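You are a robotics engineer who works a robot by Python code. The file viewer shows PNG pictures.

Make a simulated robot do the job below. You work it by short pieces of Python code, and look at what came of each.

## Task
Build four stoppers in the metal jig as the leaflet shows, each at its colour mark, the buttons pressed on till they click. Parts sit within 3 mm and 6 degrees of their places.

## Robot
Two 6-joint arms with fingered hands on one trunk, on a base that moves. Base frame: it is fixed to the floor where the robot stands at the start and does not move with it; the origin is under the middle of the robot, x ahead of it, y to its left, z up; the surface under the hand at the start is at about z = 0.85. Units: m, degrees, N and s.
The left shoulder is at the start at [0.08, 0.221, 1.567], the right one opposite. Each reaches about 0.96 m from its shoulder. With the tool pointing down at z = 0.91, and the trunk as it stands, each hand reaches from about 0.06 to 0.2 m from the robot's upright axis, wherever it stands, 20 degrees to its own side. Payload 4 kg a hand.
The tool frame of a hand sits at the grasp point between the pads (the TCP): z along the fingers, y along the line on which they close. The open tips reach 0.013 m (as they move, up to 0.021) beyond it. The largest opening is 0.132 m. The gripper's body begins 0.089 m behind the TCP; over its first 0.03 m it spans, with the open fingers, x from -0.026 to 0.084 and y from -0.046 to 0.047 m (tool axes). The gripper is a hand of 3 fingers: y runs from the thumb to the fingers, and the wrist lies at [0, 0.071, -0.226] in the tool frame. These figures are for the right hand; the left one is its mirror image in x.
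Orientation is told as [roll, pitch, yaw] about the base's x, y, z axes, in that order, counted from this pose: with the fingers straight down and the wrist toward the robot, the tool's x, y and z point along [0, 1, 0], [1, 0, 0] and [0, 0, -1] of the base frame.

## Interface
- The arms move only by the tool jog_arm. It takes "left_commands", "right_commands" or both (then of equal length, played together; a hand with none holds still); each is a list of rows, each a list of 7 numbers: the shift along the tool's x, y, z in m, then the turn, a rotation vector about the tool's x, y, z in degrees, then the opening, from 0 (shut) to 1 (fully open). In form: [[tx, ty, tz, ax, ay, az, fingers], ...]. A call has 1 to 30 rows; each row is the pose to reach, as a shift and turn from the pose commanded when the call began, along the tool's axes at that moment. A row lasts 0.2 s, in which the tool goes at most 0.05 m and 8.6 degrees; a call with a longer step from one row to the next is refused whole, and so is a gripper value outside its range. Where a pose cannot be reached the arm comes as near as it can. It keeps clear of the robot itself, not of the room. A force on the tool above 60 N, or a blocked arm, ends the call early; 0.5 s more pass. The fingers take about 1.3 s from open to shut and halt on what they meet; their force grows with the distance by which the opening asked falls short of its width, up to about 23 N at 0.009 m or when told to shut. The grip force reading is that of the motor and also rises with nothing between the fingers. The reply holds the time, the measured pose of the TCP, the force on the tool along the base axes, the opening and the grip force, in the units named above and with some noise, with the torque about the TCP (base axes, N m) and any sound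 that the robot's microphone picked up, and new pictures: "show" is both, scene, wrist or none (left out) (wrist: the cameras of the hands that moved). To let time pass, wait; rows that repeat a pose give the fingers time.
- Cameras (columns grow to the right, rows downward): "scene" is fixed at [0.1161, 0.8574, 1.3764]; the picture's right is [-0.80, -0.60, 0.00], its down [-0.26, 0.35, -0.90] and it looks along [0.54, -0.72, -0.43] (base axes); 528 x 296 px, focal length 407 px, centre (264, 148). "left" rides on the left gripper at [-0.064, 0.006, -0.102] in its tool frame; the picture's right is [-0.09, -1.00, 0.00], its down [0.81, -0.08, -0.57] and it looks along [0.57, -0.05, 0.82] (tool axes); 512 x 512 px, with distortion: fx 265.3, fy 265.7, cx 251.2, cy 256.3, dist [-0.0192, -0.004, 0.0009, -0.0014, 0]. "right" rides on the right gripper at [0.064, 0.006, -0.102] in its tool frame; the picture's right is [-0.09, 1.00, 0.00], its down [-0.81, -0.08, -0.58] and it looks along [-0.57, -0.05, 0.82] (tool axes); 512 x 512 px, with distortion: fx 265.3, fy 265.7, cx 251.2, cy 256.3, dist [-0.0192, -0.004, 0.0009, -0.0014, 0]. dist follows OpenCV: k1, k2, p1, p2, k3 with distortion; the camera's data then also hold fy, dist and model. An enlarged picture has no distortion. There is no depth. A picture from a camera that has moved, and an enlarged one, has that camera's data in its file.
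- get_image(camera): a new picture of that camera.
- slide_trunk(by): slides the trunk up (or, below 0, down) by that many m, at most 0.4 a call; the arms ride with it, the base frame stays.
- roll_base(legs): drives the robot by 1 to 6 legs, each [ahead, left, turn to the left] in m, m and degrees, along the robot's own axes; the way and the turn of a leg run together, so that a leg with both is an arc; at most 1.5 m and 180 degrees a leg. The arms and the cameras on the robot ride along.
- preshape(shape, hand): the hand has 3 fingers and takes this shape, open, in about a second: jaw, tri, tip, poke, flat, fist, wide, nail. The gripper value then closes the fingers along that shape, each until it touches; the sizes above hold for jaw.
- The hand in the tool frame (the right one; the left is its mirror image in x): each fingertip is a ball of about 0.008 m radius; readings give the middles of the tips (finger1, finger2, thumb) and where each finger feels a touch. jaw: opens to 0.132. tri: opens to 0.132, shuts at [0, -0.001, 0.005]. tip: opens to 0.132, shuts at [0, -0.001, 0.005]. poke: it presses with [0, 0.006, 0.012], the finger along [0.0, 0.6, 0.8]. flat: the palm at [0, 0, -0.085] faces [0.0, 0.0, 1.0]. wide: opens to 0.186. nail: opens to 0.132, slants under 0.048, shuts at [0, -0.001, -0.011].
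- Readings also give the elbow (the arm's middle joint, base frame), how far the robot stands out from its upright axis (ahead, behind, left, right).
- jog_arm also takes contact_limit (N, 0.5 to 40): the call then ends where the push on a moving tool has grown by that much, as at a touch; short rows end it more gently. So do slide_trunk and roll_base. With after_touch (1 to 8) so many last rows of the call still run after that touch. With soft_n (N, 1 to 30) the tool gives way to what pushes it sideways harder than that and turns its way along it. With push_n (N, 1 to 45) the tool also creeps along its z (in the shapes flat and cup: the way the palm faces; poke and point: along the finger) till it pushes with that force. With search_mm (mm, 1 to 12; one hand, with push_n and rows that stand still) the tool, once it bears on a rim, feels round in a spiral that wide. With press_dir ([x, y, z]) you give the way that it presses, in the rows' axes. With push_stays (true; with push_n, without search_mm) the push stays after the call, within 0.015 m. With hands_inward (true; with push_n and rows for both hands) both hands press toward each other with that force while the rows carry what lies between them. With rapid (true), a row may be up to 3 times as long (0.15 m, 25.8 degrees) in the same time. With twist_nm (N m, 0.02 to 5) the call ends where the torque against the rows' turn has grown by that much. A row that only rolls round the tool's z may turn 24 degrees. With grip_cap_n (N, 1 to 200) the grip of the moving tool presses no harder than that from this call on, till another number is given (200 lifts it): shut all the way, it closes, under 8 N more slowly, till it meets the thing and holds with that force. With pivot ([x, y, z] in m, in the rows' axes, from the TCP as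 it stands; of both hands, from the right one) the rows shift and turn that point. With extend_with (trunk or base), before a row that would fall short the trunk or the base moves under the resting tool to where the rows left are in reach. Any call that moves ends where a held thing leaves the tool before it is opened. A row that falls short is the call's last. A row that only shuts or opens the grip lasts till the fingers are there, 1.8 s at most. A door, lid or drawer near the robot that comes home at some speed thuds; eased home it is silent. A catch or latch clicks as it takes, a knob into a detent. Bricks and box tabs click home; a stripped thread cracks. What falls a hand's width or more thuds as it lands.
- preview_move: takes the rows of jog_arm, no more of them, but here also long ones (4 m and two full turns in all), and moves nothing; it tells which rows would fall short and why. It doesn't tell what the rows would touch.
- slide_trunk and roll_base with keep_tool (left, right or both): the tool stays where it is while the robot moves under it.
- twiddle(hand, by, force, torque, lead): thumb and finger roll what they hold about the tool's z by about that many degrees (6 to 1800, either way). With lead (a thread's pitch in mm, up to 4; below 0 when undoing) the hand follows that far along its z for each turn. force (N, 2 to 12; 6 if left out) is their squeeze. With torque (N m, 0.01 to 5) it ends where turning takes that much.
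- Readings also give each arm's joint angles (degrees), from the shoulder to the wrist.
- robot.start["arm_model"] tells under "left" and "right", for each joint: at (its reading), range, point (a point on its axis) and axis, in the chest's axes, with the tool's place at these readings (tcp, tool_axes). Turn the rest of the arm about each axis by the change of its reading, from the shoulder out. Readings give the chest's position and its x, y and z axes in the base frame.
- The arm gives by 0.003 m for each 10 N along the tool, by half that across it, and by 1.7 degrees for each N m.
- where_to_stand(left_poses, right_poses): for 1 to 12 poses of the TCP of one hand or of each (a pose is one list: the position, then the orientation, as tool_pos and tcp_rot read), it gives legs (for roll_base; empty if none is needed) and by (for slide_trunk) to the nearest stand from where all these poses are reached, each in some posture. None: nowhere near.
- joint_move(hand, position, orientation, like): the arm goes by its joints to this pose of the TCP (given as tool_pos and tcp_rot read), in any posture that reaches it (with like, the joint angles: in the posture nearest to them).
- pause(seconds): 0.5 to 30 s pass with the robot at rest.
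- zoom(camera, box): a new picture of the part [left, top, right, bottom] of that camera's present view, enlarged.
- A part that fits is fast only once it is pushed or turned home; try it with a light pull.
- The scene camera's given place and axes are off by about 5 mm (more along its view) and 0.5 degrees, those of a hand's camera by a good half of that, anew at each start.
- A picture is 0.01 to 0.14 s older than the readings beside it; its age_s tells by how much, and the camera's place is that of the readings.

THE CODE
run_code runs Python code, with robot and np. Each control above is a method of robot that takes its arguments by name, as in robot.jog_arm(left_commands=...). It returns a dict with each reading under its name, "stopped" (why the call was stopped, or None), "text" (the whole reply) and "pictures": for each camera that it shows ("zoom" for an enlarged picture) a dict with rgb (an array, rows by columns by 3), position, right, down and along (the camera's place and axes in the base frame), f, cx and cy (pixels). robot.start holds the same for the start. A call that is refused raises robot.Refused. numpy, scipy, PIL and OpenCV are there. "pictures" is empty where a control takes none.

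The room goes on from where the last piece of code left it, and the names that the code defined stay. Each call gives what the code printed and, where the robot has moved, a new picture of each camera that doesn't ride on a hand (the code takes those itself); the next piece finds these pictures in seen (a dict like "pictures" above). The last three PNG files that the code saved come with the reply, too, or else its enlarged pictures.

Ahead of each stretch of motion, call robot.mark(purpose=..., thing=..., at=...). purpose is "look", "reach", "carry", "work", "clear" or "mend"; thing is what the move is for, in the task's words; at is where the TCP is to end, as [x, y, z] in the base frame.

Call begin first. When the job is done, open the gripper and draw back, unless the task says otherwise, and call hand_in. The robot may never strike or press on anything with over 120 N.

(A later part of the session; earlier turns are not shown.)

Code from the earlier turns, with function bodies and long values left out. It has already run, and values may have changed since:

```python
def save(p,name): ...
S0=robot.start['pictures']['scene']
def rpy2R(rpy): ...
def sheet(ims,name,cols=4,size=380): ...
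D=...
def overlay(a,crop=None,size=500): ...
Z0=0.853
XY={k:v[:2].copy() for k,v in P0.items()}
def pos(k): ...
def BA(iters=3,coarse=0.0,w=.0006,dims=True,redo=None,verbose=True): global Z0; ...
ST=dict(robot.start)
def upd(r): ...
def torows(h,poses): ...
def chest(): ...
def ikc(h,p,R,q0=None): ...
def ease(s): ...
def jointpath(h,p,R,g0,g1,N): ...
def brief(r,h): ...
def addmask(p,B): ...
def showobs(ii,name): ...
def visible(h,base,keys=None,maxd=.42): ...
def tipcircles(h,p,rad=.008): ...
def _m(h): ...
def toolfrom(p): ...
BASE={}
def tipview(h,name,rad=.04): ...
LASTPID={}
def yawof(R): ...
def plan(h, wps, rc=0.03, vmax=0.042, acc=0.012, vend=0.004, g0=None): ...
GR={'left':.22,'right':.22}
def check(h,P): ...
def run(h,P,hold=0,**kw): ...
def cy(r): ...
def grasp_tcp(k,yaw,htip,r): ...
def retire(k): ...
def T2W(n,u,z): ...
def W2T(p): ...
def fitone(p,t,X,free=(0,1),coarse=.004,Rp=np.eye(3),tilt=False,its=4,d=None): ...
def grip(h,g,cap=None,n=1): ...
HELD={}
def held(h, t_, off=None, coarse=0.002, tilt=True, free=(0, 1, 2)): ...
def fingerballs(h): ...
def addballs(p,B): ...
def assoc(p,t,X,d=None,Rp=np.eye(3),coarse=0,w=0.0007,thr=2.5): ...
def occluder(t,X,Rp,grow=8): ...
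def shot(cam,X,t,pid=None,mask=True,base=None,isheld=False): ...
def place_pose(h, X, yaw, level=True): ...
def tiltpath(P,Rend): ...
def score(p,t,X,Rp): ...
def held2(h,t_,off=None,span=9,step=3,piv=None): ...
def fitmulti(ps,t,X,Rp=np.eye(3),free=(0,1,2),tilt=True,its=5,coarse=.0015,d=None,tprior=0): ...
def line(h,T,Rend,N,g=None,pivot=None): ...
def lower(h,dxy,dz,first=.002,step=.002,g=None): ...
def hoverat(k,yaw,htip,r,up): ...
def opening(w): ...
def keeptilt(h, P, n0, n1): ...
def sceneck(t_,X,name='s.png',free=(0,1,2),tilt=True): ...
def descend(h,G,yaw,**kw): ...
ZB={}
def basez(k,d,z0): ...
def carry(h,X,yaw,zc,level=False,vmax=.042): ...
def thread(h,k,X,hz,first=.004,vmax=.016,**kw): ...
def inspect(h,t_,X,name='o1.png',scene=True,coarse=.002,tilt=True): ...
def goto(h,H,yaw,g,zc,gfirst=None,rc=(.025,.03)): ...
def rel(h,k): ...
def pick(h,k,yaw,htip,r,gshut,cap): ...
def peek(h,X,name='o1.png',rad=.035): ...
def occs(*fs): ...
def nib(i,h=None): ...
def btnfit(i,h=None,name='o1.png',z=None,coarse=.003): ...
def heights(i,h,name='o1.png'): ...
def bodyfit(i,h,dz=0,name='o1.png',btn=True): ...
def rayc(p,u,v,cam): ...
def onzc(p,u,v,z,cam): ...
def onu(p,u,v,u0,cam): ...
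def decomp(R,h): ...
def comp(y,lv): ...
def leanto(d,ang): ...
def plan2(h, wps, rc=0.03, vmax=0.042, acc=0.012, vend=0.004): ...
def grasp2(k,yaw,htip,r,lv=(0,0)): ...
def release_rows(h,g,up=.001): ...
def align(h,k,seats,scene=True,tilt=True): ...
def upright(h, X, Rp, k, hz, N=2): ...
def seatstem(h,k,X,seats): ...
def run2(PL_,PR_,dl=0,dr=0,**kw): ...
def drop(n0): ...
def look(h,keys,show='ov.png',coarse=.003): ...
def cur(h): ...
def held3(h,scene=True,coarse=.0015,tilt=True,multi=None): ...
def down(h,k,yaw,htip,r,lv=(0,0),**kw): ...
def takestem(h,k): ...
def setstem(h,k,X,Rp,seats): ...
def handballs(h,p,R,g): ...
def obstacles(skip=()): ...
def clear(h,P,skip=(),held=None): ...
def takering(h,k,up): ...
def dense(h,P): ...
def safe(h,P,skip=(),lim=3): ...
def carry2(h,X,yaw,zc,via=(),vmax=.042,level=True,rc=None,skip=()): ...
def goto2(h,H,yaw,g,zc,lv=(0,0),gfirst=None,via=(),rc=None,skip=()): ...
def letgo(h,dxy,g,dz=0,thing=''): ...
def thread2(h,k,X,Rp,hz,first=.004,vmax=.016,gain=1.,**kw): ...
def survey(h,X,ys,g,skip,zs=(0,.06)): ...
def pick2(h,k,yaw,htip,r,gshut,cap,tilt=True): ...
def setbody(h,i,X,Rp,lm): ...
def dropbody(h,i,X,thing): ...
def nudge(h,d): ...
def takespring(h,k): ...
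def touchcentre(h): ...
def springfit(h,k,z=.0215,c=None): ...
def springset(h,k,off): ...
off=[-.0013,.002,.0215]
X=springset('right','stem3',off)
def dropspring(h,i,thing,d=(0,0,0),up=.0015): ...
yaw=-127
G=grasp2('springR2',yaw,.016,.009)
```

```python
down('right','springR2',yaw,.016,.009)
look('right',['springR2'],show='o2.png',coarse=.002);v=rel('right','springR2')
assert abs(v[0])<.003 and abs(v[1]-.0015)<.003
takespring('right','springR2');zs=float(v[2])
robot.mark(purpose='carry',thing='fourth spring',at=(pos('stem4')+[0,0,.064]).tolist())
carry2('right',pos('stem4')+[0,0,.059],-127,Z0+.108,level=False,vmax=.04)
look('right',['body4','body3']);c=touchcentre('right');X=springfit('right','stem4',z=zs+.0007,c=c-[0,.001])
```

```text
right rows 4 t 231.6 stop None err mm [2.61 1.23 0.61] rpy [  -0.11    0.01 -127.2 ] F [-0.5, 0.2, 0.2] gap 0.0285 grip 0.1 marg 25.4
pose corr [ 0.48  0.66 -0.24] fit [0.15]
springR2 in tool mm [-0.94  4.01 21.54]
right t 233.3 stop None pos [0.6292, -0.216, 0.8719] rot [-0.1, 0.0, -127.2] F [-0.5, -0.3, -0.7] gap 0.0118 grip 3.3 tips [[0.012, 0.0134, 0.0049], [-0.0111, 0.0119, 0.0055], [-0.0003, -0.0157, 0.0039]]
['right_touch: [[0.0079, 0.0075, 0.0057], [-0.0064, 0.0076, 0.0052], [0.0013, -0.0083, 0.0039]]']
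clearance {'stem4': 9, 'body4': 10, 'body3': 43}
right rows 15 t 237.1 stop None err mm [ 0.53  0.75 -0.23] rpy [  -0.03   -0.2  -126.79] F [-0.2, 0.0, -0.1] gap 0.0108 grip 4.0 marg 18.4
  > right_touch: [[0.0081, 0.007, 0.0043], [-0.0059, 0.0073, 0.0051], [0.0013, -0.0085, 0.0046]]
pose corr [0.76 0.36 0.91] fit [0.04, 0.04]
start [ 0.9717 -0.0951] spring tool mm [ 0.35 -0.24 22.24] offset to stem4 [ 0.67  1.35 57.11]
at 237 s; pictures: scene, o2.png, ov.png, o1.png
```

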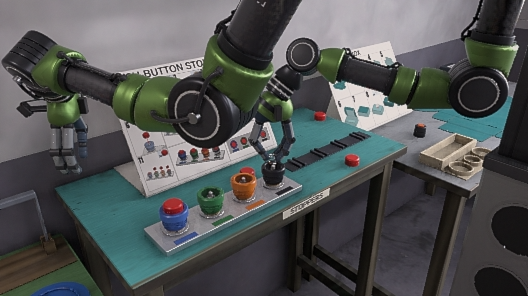

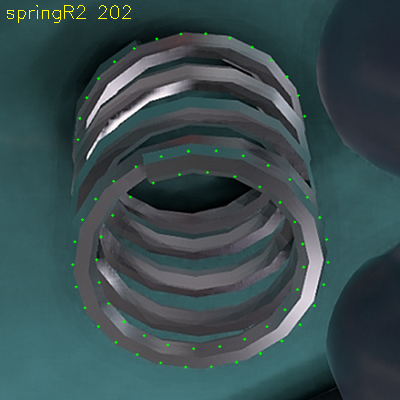

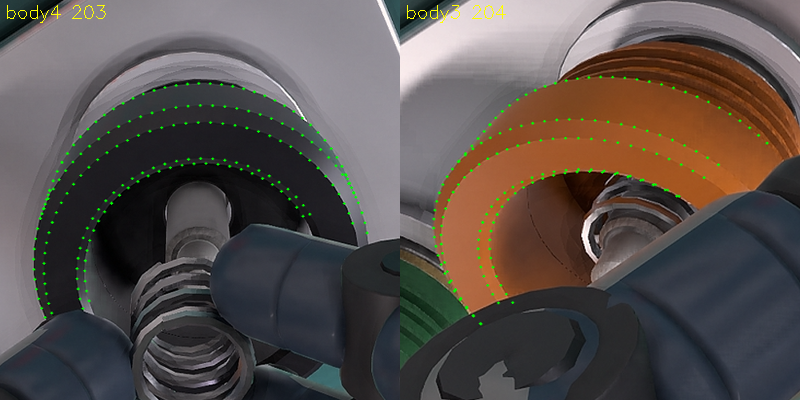

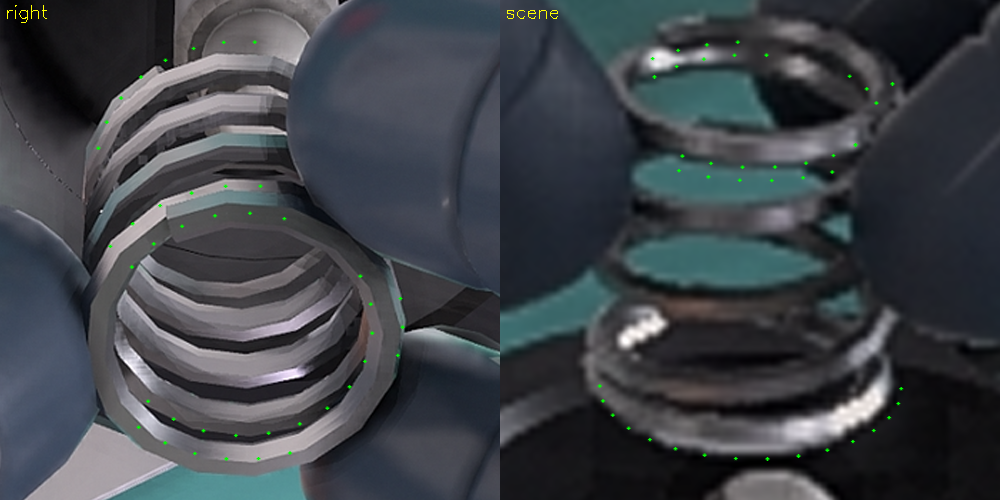

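```python
off=[.0003,-.0006,.0212];X=springset('right','stem4',off)
thread('right','stem4',X,.0435,first=.003,vmax=.005,contact_limit=2.5)
look('right',['body4','body3']);X=springset('right','stem4',off)
```

```text
offset to stem4 [ 0.85  1.67 58.15]
right rows 4 t 238.3 stop None err mm [-0.1   0.36  1.41] rpy [  -0.03   -0.22 -126.71] F [-0.2, 0.6, 0.4] gap 0.0108 grip 3.7 marg 29.9
  > right_touch: [[0.008, 0.0063, 0.0051], [-0.0061, 0.0068, 0.005], [0.0003, -0.0088, 0.0039]]
pose corr [ 0.81 -0.59  0.01] fit [0.05, 0.05]
offset to stem4 [ 0.49 -0.57 44.94]
at 238 s; pictures: scene, ov.png, o1.png
```

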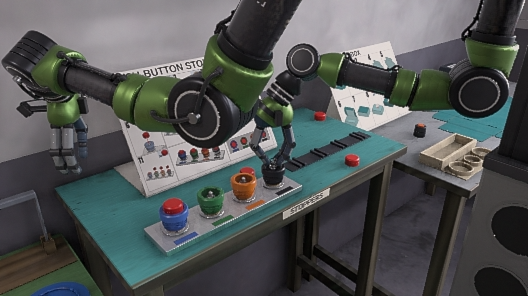

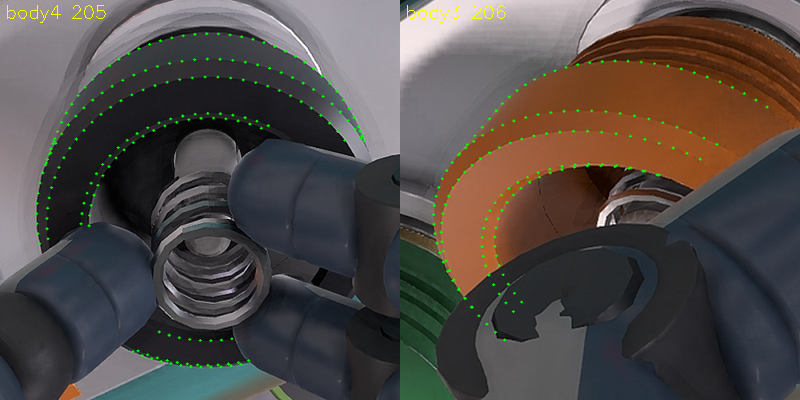

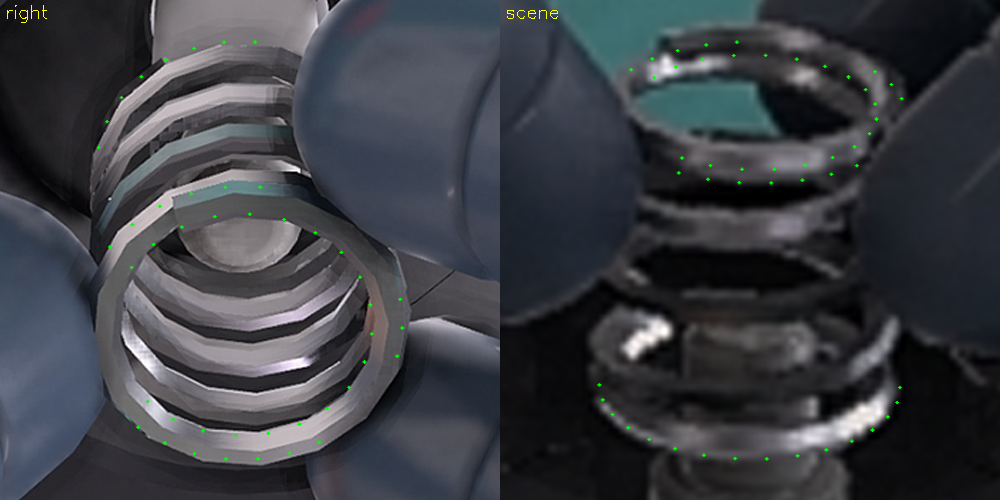

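```python
dropspring('right',4,'fourth spring',(-.0003,.0003,-.0015))
```

```text
right rows 4 t 240.2 stop None err mm [-1.68 -1.47 -1.59] rpy [   0.05   -0.25 -126.68] F [0.2, 0.1, -0.8] gap 0.0219 grip 0.1 marg 30.5
at 240 s; pictures: scene, o1.png
```

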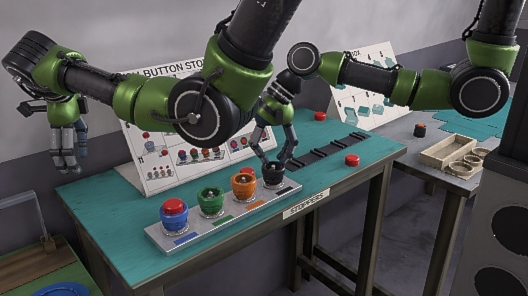

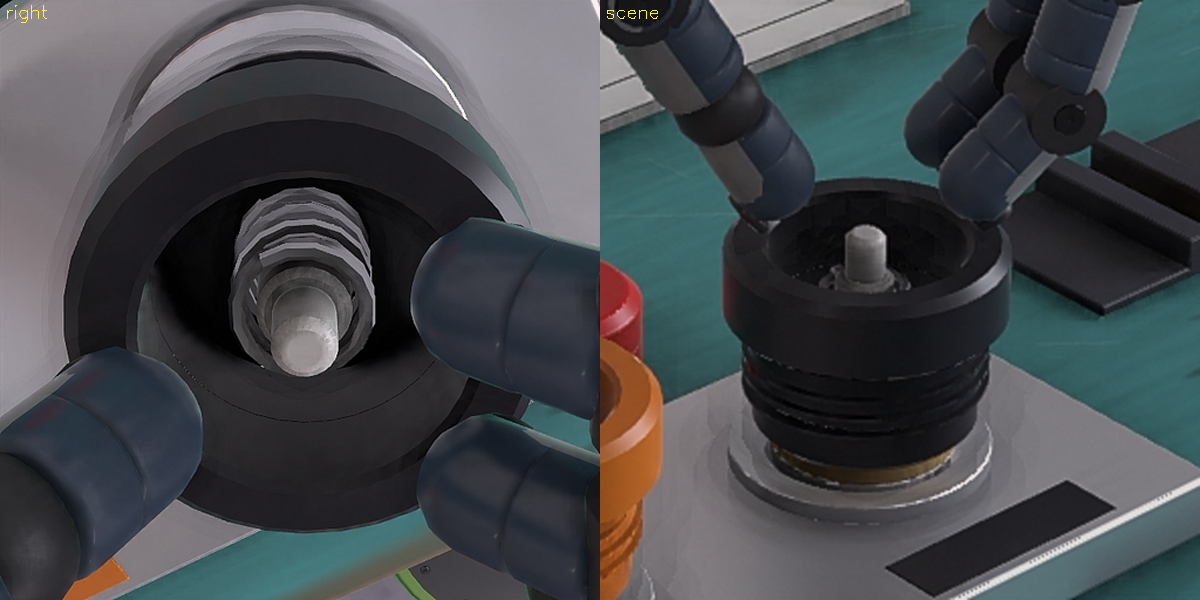

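```python
yaw=-112;G=grasp2('btnL1',yaw,.0148,.0194)
robot.mark(purpose='reach',thing='second button',at=G.tolist())
goto2('right',G+[0,0,.03],yaw,opening(.053),Z0+.102,skip=['stem4'],rc=[.012,.02])
look('right',['btnL1','body4','body3'],coarse=.004);rel('right','btnL1');save(BASE['right'],'r.png')
hh=HELD['right'];survey('right',pos('stem2')+[0,0,.063],(-60,-80,-100,-110),.36,['stem2','body2'],(0,.03))
```

```text
clearance {'body4': 16, 'btnL1': 20, 'body3': 39}
right rows 7 t 242.1 stop None err mm [2.46 0.39 0.09] rpy [  -0.      0.12 -112.13] F [0.2, -0.3, 0.1] gap 0.051 grip 0.0 marg 30.0
pose corr [ 1.31  0.3  -0.75] fit [0.06, 0.06, 0.06]
btnL1 in tool mm [-1.97  1.57 50.62]
   -60 [(33, 6), (29, 6)] {'body3': 17, 'body1': 23, 'btn1': 27}
   -80 [(44, 6), (40, 6)] {'body3': 15, 'body1': 16, 'btn1': 17}
   -100 [(30, 7), (28, 7)] {'body3': 15, 'body1': 16, 'btn1': 17}
   -110 [(18, 7), (16, 7)] {'body3': 15, 'body1': 19, 'btn1': 21}
at 242 s; pictures: scene, ov.png, r.png
```

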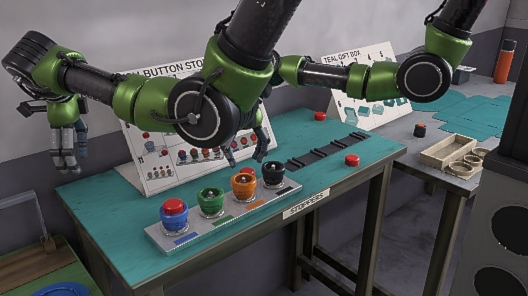

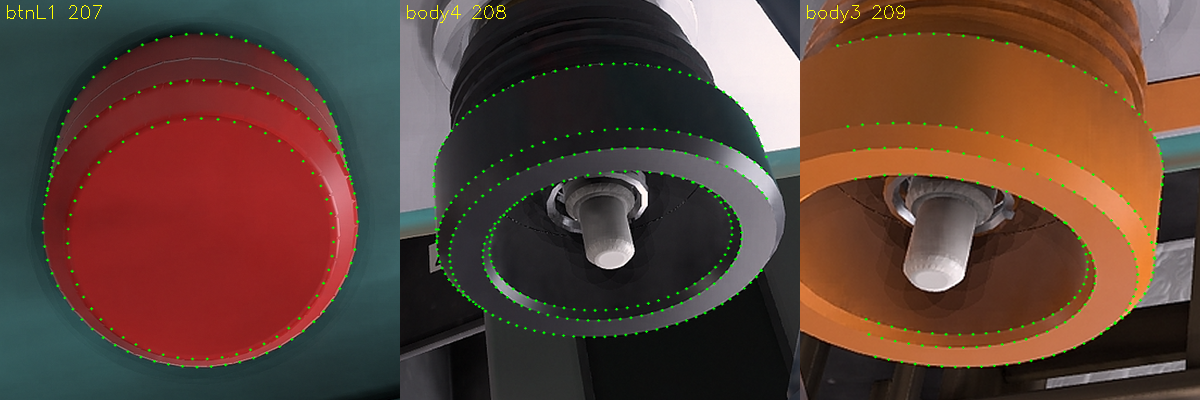

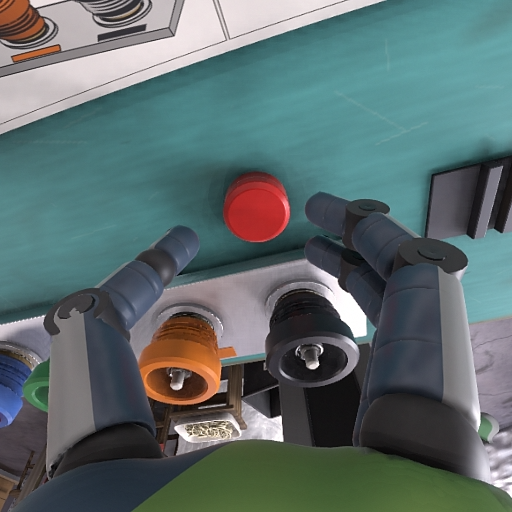

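```python
pick2('right','btnL1',yaw,.0153,.0194,.15,8)
assert .028<ST['right_finger_gap']<.04
def setaim(i): XY['aim']=(XY['stem%d'%i]+XY['body%d'%i])/2
setaim(2)
robot.mark(purpose='carry',thing='second button',at=(pos('aim')+[0,0,.064]).tolist())
carry2('right',pos('aim')+[0,0,.058],-116,Z0+.108,level=False,vmax=.034)
X,Rp=align('right','aim',['body2','body3']);print(XY['body2']-XY['seat2'],XY['stem2']-XY['seat2'])
```

```text
clearance {'body4': 34, 'stem4': 42, 'ringS4': 42}
right rows 5 t 244.4 stop None err mm [-0.38  0.56 -0.3 ] rpy [  -0.01    0.02 -112.18] F [0.6, 0.4, -0.1] gap 0.0331 grip 7.1 marg 46.1
  > right_touch: [[0.0076, 0.0196, 0.0053], [-0.0077, 0.0189, 0.0059], [0.0012, -0.018, 0.0042]]
[[0.0116, 0.0239, 0.0049], [-0.0118, 0.0243, 0.0051], [0.0004, -0.0246, 0.0045]]
held btn tool mm [-0.22 -0.04 18.73] axis(base) deg [ 0.83 -0.84] med 0.093 n [129]
clearance {'body2': 9, 'stem2': 15, 'body3': 26}
right rows 11 t 247.2 stop None err mm [-1.68 -1.28  1.32] rpy [  -0.01    0.09 -115.59] F [-0.6, -1.1, -0.2] gap 0.0323 grip 8.1 marg 24.3
  > right_touch: [[0.0074, 0.0193, 0.0046], [-0.0078, 0.0191, 0.0052], [0.0009, -0.0184, 0.0045]]
held btn tool mm [-0.01 -0.13 19.28] axis(base) deg [ 0.17 -0.57] med 0.091 n [124]
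pose corr [-0.36 -0.73 -0.34] fit [0.04, 0.06]
held btn tool mm [ 0.08 -0.2  19.17] axis(base) deg [ 0.19 -0.46] med 0.075 n [128, 114]
offset to aim [-0.1  -0.48 58.19]
[-0.0005  0.0007] [-0.0002  0.0003]
at 247 s; pictures: scene, o2.png, ov.png, o1.png
```

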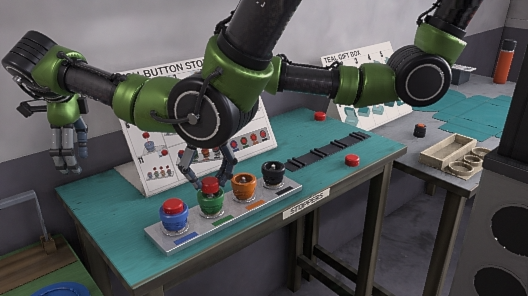

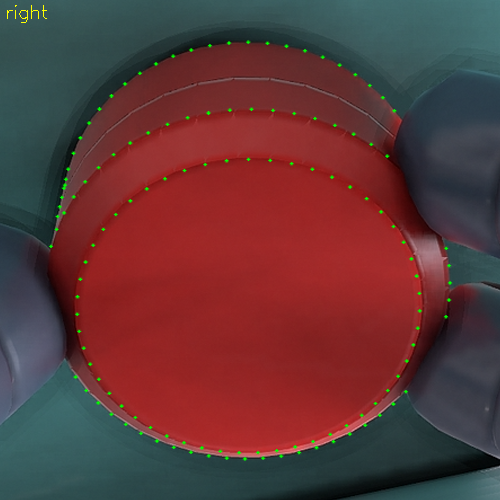

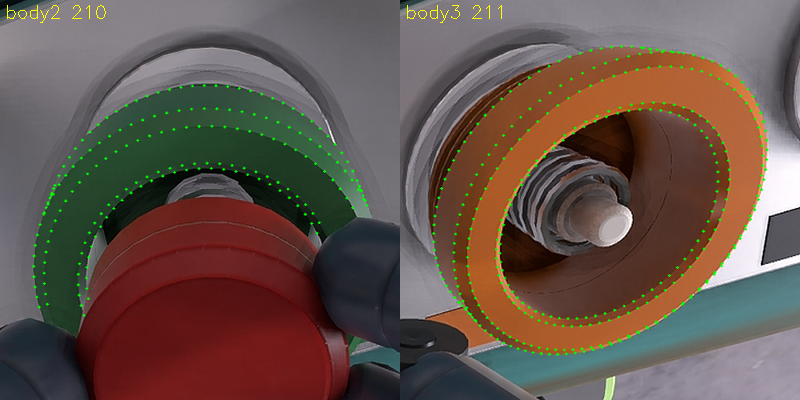

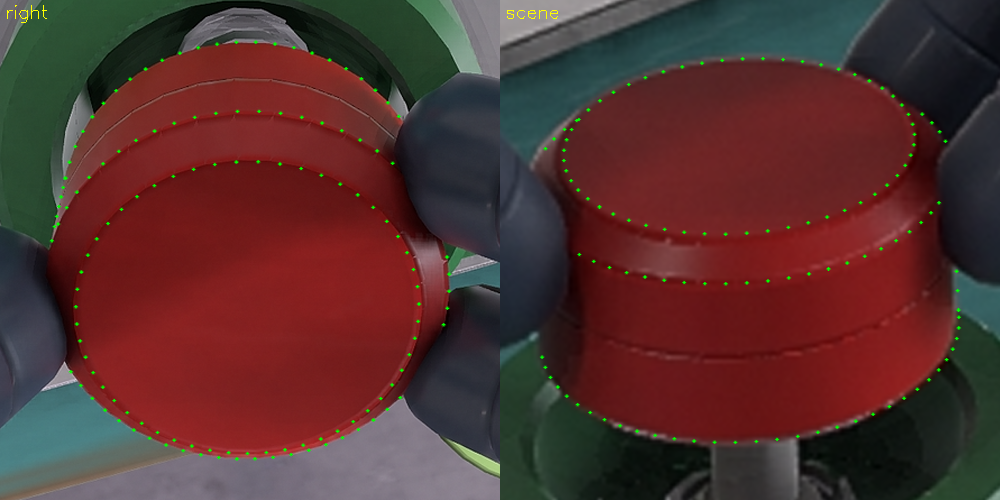

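```python
def setbtn(h,i,X,lm):
    e=X-pos('aim');t,R=cur(h);zs=[z for z in(.054,.0515,.0497,.0478,.046) if z<e[2]-.001]
    P=[(t-np.r_[e[:2]*.85,e[2]-z],R,GR[h]) for z in zs];r=run(h,P,contact_limit=4)
    look(h,lm);t,R=cur(h);X=t+R@HELD[h][1];print('button from aim',((X-pos('aim'))*1000).round(2));peek(h,pos('aim')+[0,0,.05]);return X
X=setbtn('right',2,X,['body2','body3'])
```

```text
right rows 5 t 248.6 stop None err mm [0.05 1.8  0.35] rpy [  -0.1     0.19 -115.52] F [-0.4, -0.6, 0.3] gap 0.0323 grip 7.9 marg 25.6
  > right_touch: [[0.008, 0.0179, 0.0055], [-0.0085, 0.0191, 0.0047], [0.0011, -0.0181, 0.004]]
pose corr [ 1.14 -0.75 -0.2 ] fit [0.05, 0.08]
button from aim [-0.54  0.47 46.17]
at 249 s; pictures: scene, ov.png, o1.png
```

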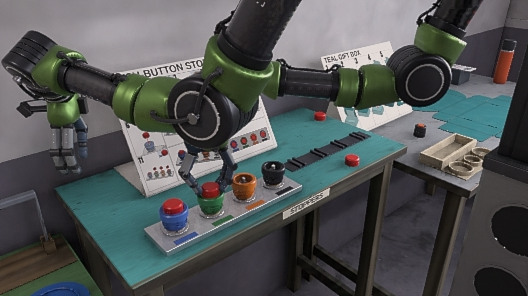

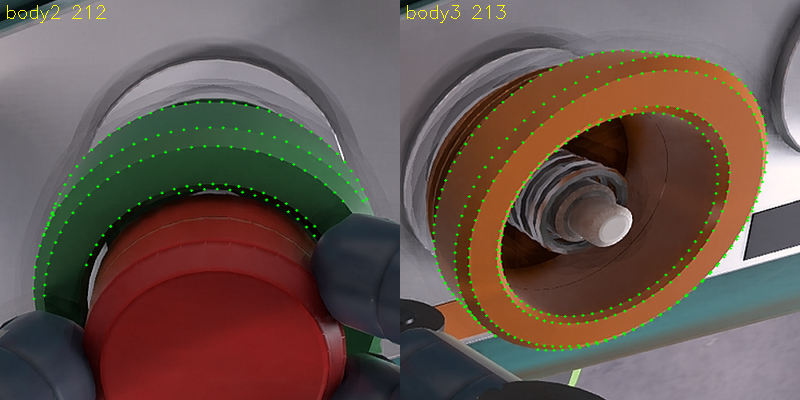

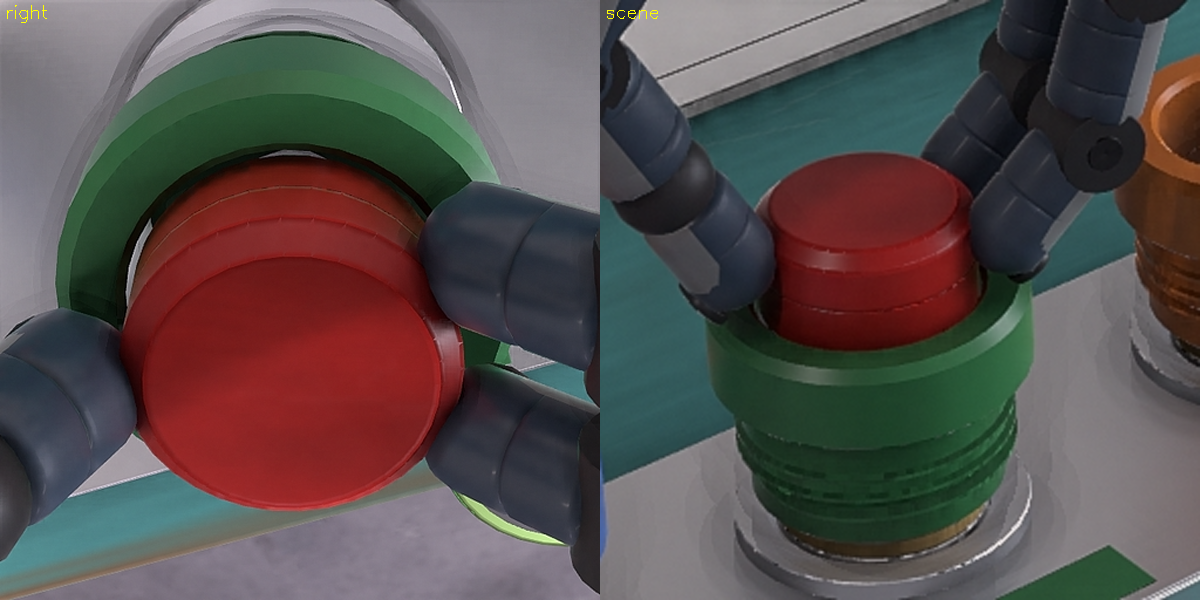

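```python
def overbtn(h,i,thing,up=.020):
    t,R=cur(h);HELD[h]=None;o_=opening(.045)
    Tp=np.r_[(pos('aim')-R@np.array([0,.002,0]))[:2],t[2]+up]
    robot.mark(purpose='work',thing=thing,at=(Tp-[0,0,.008]).tolist())
    run(h,[(t,R,o_),(t+[0,0,.009],R,o_),(Tp-[0,0,.002],R,o_),(Tp,R,o_),(Tp,R,.03)],grip_cap_n=200);print(ST[h+'_fingertips'])
    retire('body%d'%i);look(h,['body%d'%i,'body%d'%(i+1 if i<4 else 3)],show=None)
    Y=btnfit(i,h,z=.043);t,R=cur(h);v=R.T@(Y+[0,0,D['k_H']]-t);print('top in tool',v);return Y,v
Y,v=overbtn('right',2,'second button')
```

```text
right rows 5 t 252.7 stop None err mm [ 0.54  1.14 -1.29] rpy [  -0.14    0.02 -116.08] F [0.3, 0.2, 0.2] gap 0.0036 grip 0.1 marg 24.9
[[0.0118, 0.0062, 0.0031], [-0.0125, 0.0061, 0.0027], [0.0004, -0.0068, 0.0028]]
pose corr [ 1.61 -0.44 -0.49] fit [0.04, 0.06]
button 2 from seat mm [-0.54  1.05 42.69] tilt [ 1.  -0.7] med 0.068 [50, 86]
top in tool [-0.0003  0.002   0.021 ]
at 253 s; pictures: scene, o1.png
```

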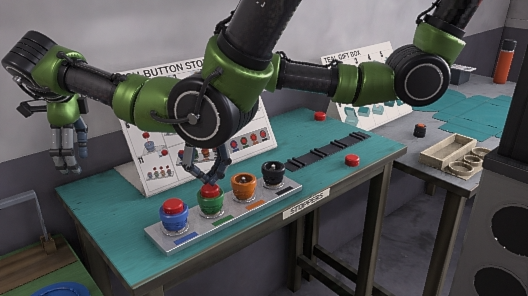

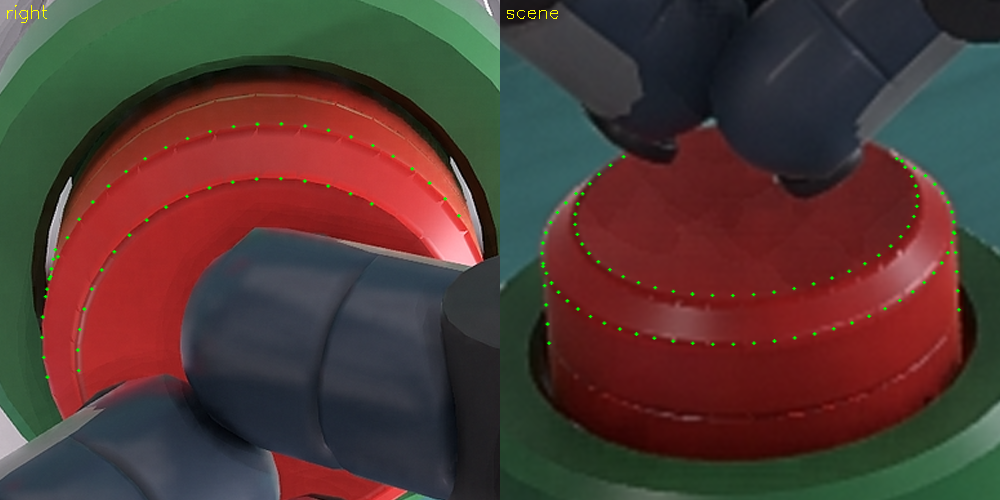

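```python
def press(h,i,v):
    r=run(h,lower(h,[0,0],v[2]+.001,first=max(.002,v[2]-.0165),step=.0017),contact_limit=20)
    look(h,['body%d'%(i+1 if i<4 else 3)],show=None);return btnfit(i,h,z=.0418,coarse=.0015)
Y=press('right',2,v)
```

```text
right rows 12 t 255.7 stop stopped in row 12 (right hand): the force on the tool changed by as much as was asked; the commanded pose now lies on the row's line, as far along as the tool got err mm [ 0.39 -0.   11.87] rpy [  -0.      0.33 -115.96] F [-0.3, 1.2, -0.4] gap 0.0039 grip 6.0 marg 24.5
  > heard: snap
pose corr [ 0.47 -0.16 -0.68] fit [0.06]
button 2 from seat mm [-0.98  0.93 41.08] tilt [ 1.7 -0.5] med 0.07 [36, 67]
at 256 s; pictures: scene, o1.png
```

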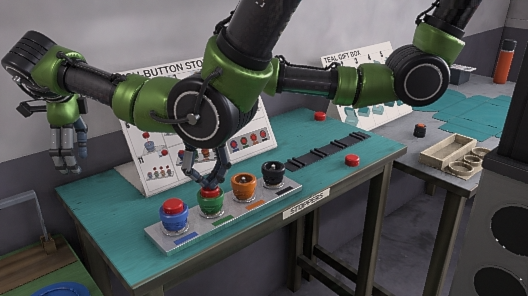

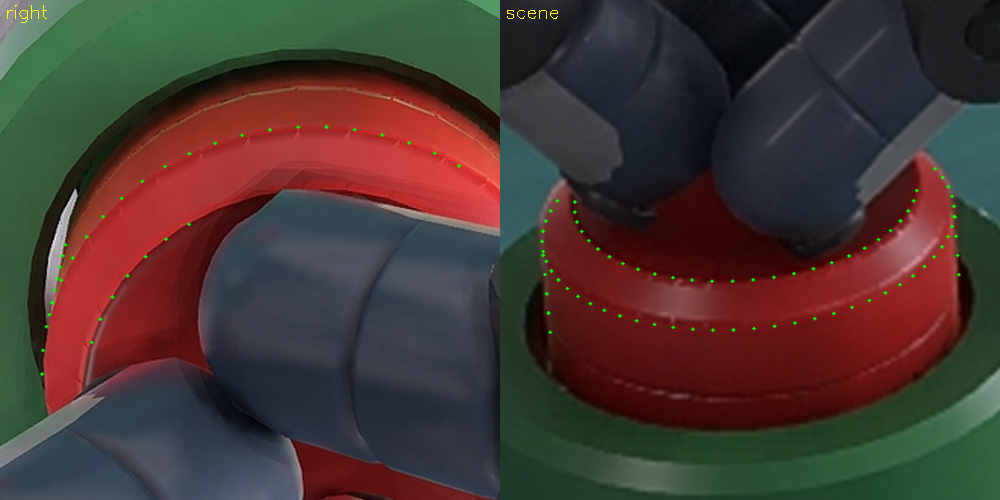

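```python
def pullcheck(h,i,Y,thing):
    t,R=cur(h);k='btn%d'%i;XY[k]=Y[:2].copy();ZB[k]=.0417;y=yawof(R);R=rpy2R([0,0,y]);G=grasp2(k,y,.0195,.0194);o_=opening(.047)
    robot.mark(purpose='work',thing=thing,at=G.tolist())
    U=np.r_[G[:2],t[2]+.003]
    run(h,[(U,R,GR[h]),(U,R,o_),(G+[0,0,.007],R,o_),(G+[0,0,.002],R,o_),(G,R,o_)])
    retire('body%d'%i);look(h,['body%d'%i,'body%d'%(i+1 if i<4 else 3)],show=None)
    Yb=btnfit(i,h,z=.0417,coarse=.0015);XY[k]=Yb[:2].copy();v=rel(h,k)
    b=[float(v[0])*.8,float(v[1]-.0002)*.8,float(v[2]-.0232),0,0,0]
    rows=[b+[o_],b+[o_],b+[.15]] if np.linalg.norm(b[:3])>.0008 else [[0,0,0,0,0,0,.15]]
    r=upd(robot.jog_arm(**{h+'_commands':rows},grip_cap_n=8));GR[h]=.15;print('gap',ST[h+'_finger_gap'],[l for l in r['text'].split('\n') if 'touch' in l or 'heard' in l])
    im0=heights(i,h)
    r=upd(robot.jog_arm(**{h+'_commands':[[0,0,-.0012,0,0,0,.15],[0,0,-.0025,0,0,0,.15]]}));print(ST[h+'_wrist_force'],[l for l in r['text'].split('\n') if 'heard' in l])
    im1=heights(i,h);sheet([('before',im0),('pulled',im1)],'o2.png',2,600)
    retire('body%d'%i);look(h,['body%d'%(i+1 if i<4 else 3),'seat%d'%i],show=None);return bodyfit(i,h,.0025)
Yb,Rp=pullcheck('right',2,Y,'second button')
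```

```text
right rows 5 t 257.6 stop None err mm [ 0.19 -1.29  1.46] rpy [  -0.22   -0.18 -115.99] F [0.6, -0.1, 0.8] gap 0.0468 grip 0.1 marg 24.5
pose corr [ 0.5  -0.06  0.61] fit [0.05, 0.06]
button 2 from seat mm [-0.43  0.64 41.62] tilt [ 1.  -0.8] med 0.064 [116, 108]
btn2 in tool mm [ 0.68 -0.38 24.79]
gap 0.0326 ['right_touch: [[0.0083, 0.0193, 0.0055], [-0.0073, 0.0184, 0.0064], [-0.0001, -0.019, 0.0058]]']
body z off mm -0.01 0.236
[-0.5, 0.6, 1.2] []
body z off mm -0.4 0.214
pose corr [ 1.62 -0.07  0.15] fit [0.08, 0.04]
body 2 from seat mm [-0.36 -0.35  9.85] tilt [1.5 4.3] med 0.035
at 260 s; pictures: scene, o2.png, o1.png
```

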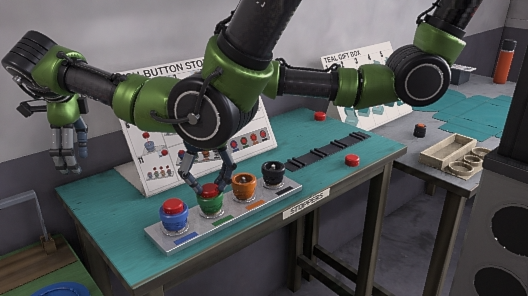

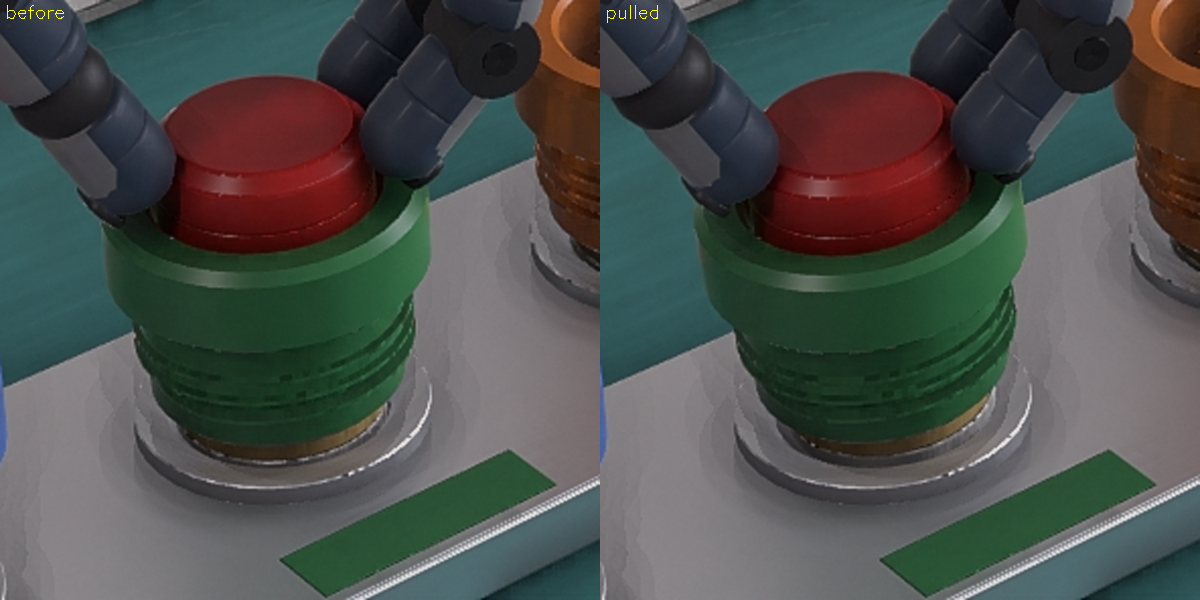

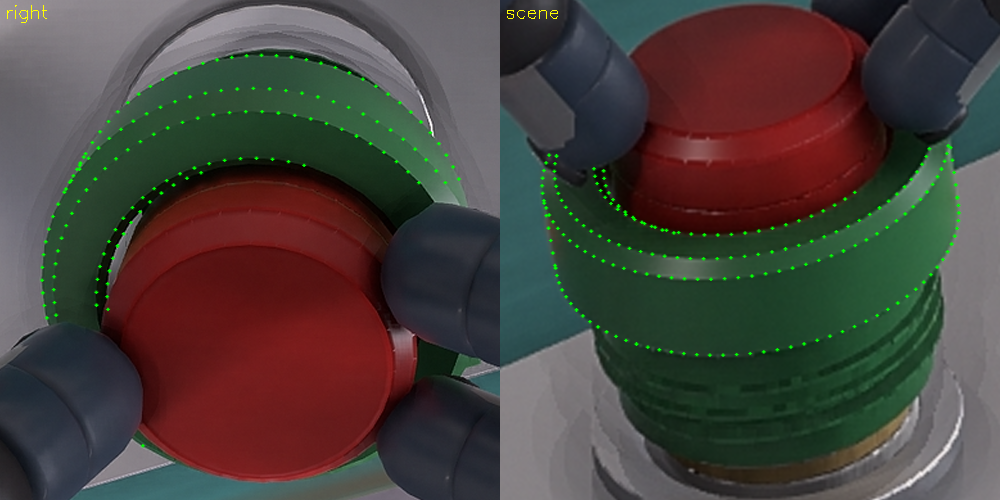

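```python
def setback(h,i,thing,dz=.0025):
    r=run(h,lower(h,[0,0],dz,first=dz/2,step=dz/2),contact_limit=3)
    t,R=cur(h);robot.mark(purpose='clear',thing=thing,at=(t+[0,0,.03]).tolist());grip(h,opening(.046))
    retire('body%d'%i);look(h,['body%d'%(i+1 if i<4 else 3),'seat%d'%i],show=None);Yb,Rp=bodyfit(i,h,name='o2.png');XY['body%d'%i]=Yb[:2].copy()
    Y=btnfit(i,h,z=.0417,coarse=.0015);XY['btn%d'%i]=Y[:2].copy()
setback('right',2,'green stopper')
```

```text
right rows 2 t 261.2 stop stopped in row 2 (right hand): the force on the tool changed by as much as was asked; the commanded pose now lies on the row's line, as far along as the tool got err mm [0.69 0.38 2.47] rpy [  -0.37   -0.14 -116.01] F [0.2, 0.4, 1.1] gap 0.0314 grip 8.3 marg 25.3
  > right_touch: [[0.0071, 0.018, 0.0056], [-0.0076, 0.0177, 0.0061], [0.0009, -0.0187, 0.0069]]
right t 262.3 stop None F [0.4, -0.6, 0.0] gap 0.0456 grip 0.1 tips [[0.0122, 0.0311, 0.0051], [-0.012, 0.0289, 0.0045], [-0.0002, -0.0324, 0.0037]]
pose corr [ 1.2   0.88 -1.41] fit [0.06, 0.08]
body 2 from seat mm [0.39 1.28 8.65] tilt [0.1 0.1] med 0.037
button 2 from seat mm [-0.09  0.98 41.72] tilt [ 0.9 -0.8] med 0.061 [123, 108]
at 262 s; pictures: scene, o2.png, o1.png
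```

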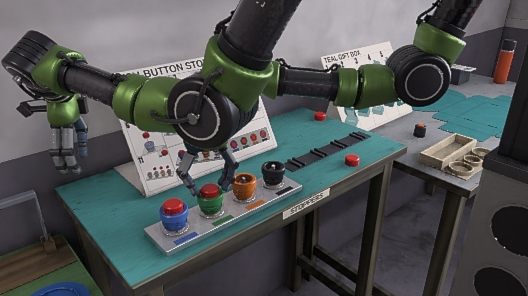

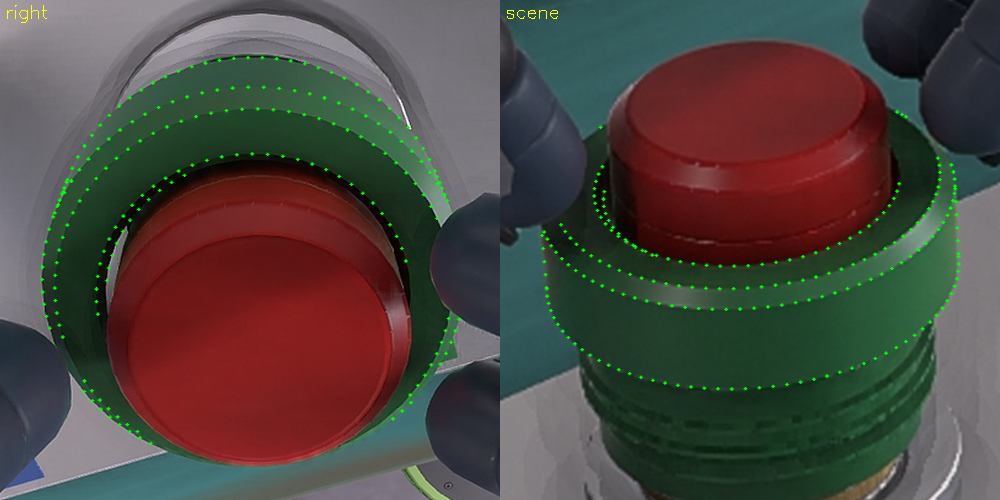

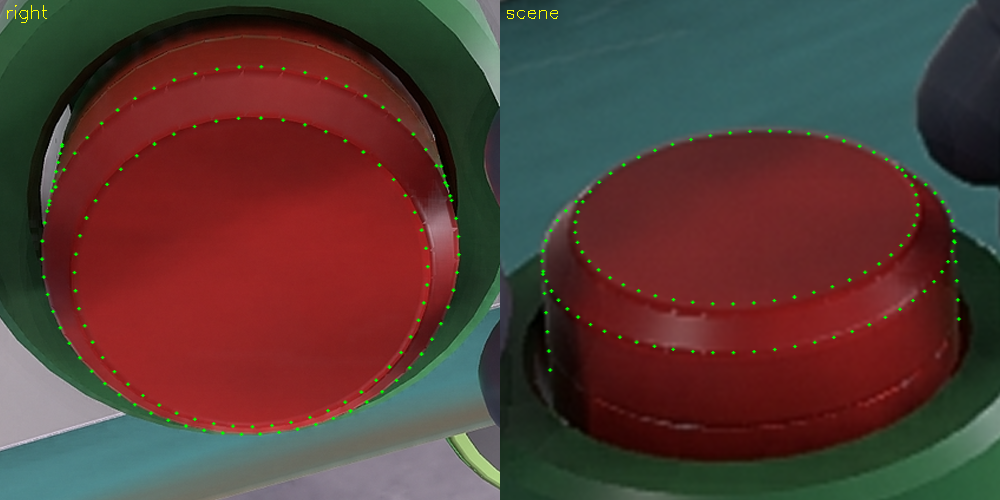

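```python
yaw=-124;G=grasp2('btnR1',yaw,.0153,.0194)
robot.mark(purpose='reach',thing='third button',at=G.tolist())
goto2('right',G+[0,0,.03],yaw,opening(.053),Z0+.112,skip=['stem2','body2','btn2'],rc=[.012,.03])
look('right',['btnR1'],coarse=.004);rel('right','btnR1');save(BASE['right'],'r.png')
```

```text
clearance {'btnR1': 20, 'btn1': 24, 'body3': 26}
right rows 16 t 266.3 stop None err mm [-0.09 -1.84  3.52] rpy [   0.37   -0.12 -123.86] F [-1.0, -0.7, -0.2] gap 0.0514 grip 0.0 marg 21.0
pose corr [-0.89  0.32  0.04] fit [0.07]
btnR1 in tool mm [-1.09  0.99 52.51]
at 266 s; pictures: scene, ov.png, r.png
```

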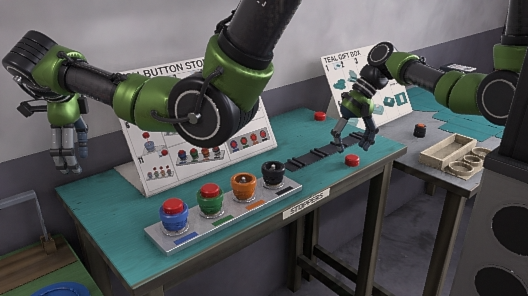

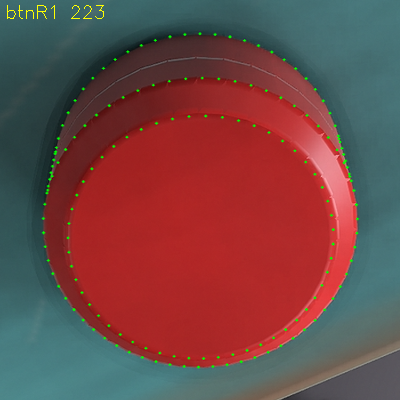

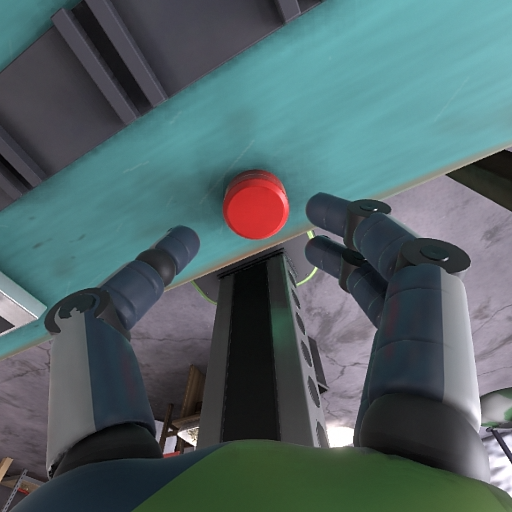

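```python
pick2('right','btnR1',yaw,.0153,.0194,.15,8)
assert .028<ST['right_finger_gap']<.04
setaim(3)
robot.mark(purpose='carry',thing='third button',at=(pos('aim')+[0,0,.064]).tolist())
carry2('right',pos('aim')+[0,0,.058],-122,Z0+.108,level=False,vmax=.04)
X,Rp=align('right','aim',['body3','body4']);print(XY['body3']-XY['seat3'],XY['stem3']-XY['seat3'])
```

```text
clearance {'body4': 161, 'ringS4': 175, 'stem4': 175}
right rows 5 t 268.7 stop None err mm [ 2.51 -0.4  -0.33] rpy [  -0.24    0.06 -123.88] F [-0.2, -0.1, -1.4] gap 0.0326 grip 8.0 marg 27.7
  > right_touch: [[0.0085, 0.0192, 0.0055], [-0.0094, 0.019, 0.005], [-0.0002, -0.0164, 0.0039]]
[[0.0122, 0.0237, 0.0048], [-0.0114, 0.0247, 0.0045], [-0.0002, -0.0245, 0.0029]]
held btn tool mm [-0.61  0.29 18.66] axis(base) deg [-1.08 -1.77] med 0.085 n [124]
clearance {'body3': 9, 'stem3': 15, 'stem4': 24}
right rows 15 t 272.2 stop None err mm [-3.59  1.68 -1.01] rpy [   0.06   -0.25 -122.06] F [0.3, -0.6, -0.2] gap 0.0323 grip 7.9 marg 21.6
  > right_touch: [[0.0096, 0.0191, 0.0049], [-0.0105, 0.019, 0.0053], [-0.0003, -0.0168, 0.0037]]
held btn tool mm [-0.23  0.19 18.63] axis(base) deg [-1.19 -0.51] med 0.125 n [118]
pose corr [-0.15 -0.83 -0.77] fit [0.04, 0.07]
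held btn tool mm [-0.24  0.21 18.73] axis(base) deg [-1.2  -0.34] med 0.078 n [117, 110]
offset to aim [-2.48  0.28 56.98]
[-0.0003  0.0007] [-0.0003  0.0008]
at 272 s; pictures: scene, o2.png, ov.png, o1.png
```

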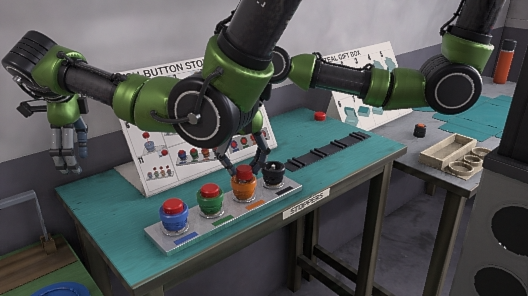

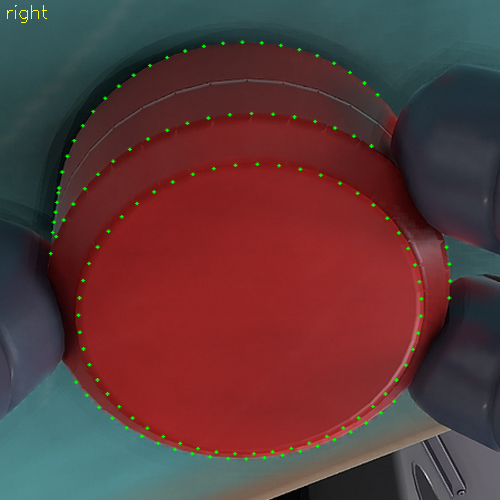

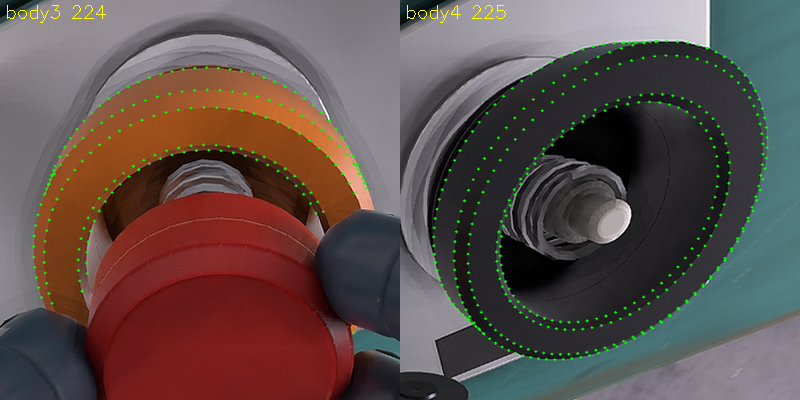

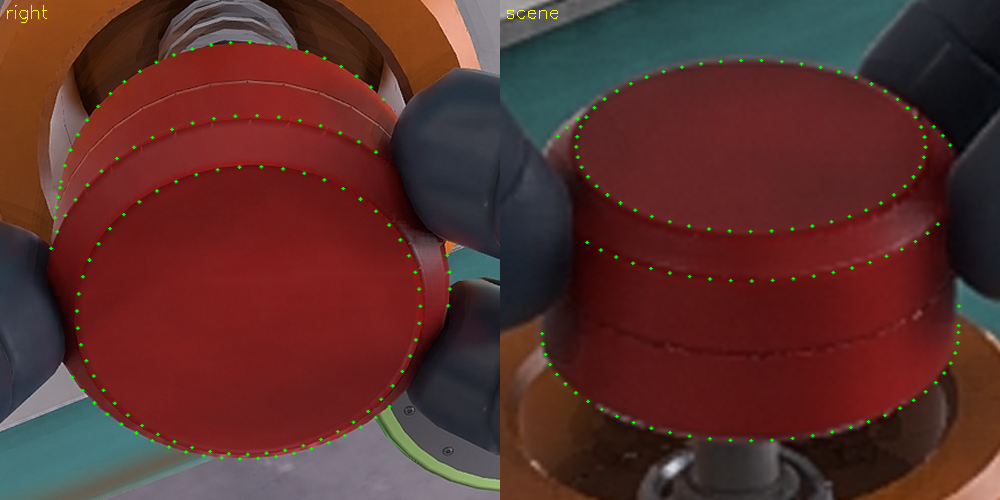

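```python
upright('right',X,Rp,'aim',.0535,N=2)
X,Rp=align('right','aim',['body3','body4'])
assert np.linalg.norm((X-pos('aim'))[:2])<.0018
X=setbtn('right',3,X,['body3','body4'])
```

```text
right rows 2 t 273.1 stop None err mm [1.55 0.69 2.07] rpy [  -0.89   -1.05 -122.1 ] F [-0.1, 0.4, 0.4] gap 0.0323 grip 8.2 marg 24.7
  > right_touch: [[0.0087, 0.0189, 0.0049], [-0.0099, 0.0192, 0.0053], [-0.0002, -0.0171, 0.004]]
held btn tool mm [-0.22  0.17 18.61] axis(base) deg [-0.15 -0.3 ] med 0.106 n [118]
pose corr [ 0.49 -1.14  1.03] fit [0.04, 0.08]
held btn tool mm [-0.3   0.16 18.74] axis(base) deg [-0.03 -0.35] med 0.076 n [117, 106]
offset to aim [ 0.77  0.6  53.93]
right rows 4 t 274.3 stop None err mm [-0.53 -0.38 -2.04] rpy [  -0.87   -1.05 -122.06] F [-1.1, -0.4, -0.3] gap 0.0327 grip 7.9 marg 24.9
  > right_touch: [[0.009, 0.0172, 0.0046], [-0.0097, 0.0183, 0.0041], [0.0001, -0.0176, 0.0042]]
pose corr [ 0.09 -0.08 -1.62] fit [0.05, 0.11]
button from aim [ 0.42 -0.54 46.3 ]
at 274 s; pictures: scene, ov.png, o1.png
```

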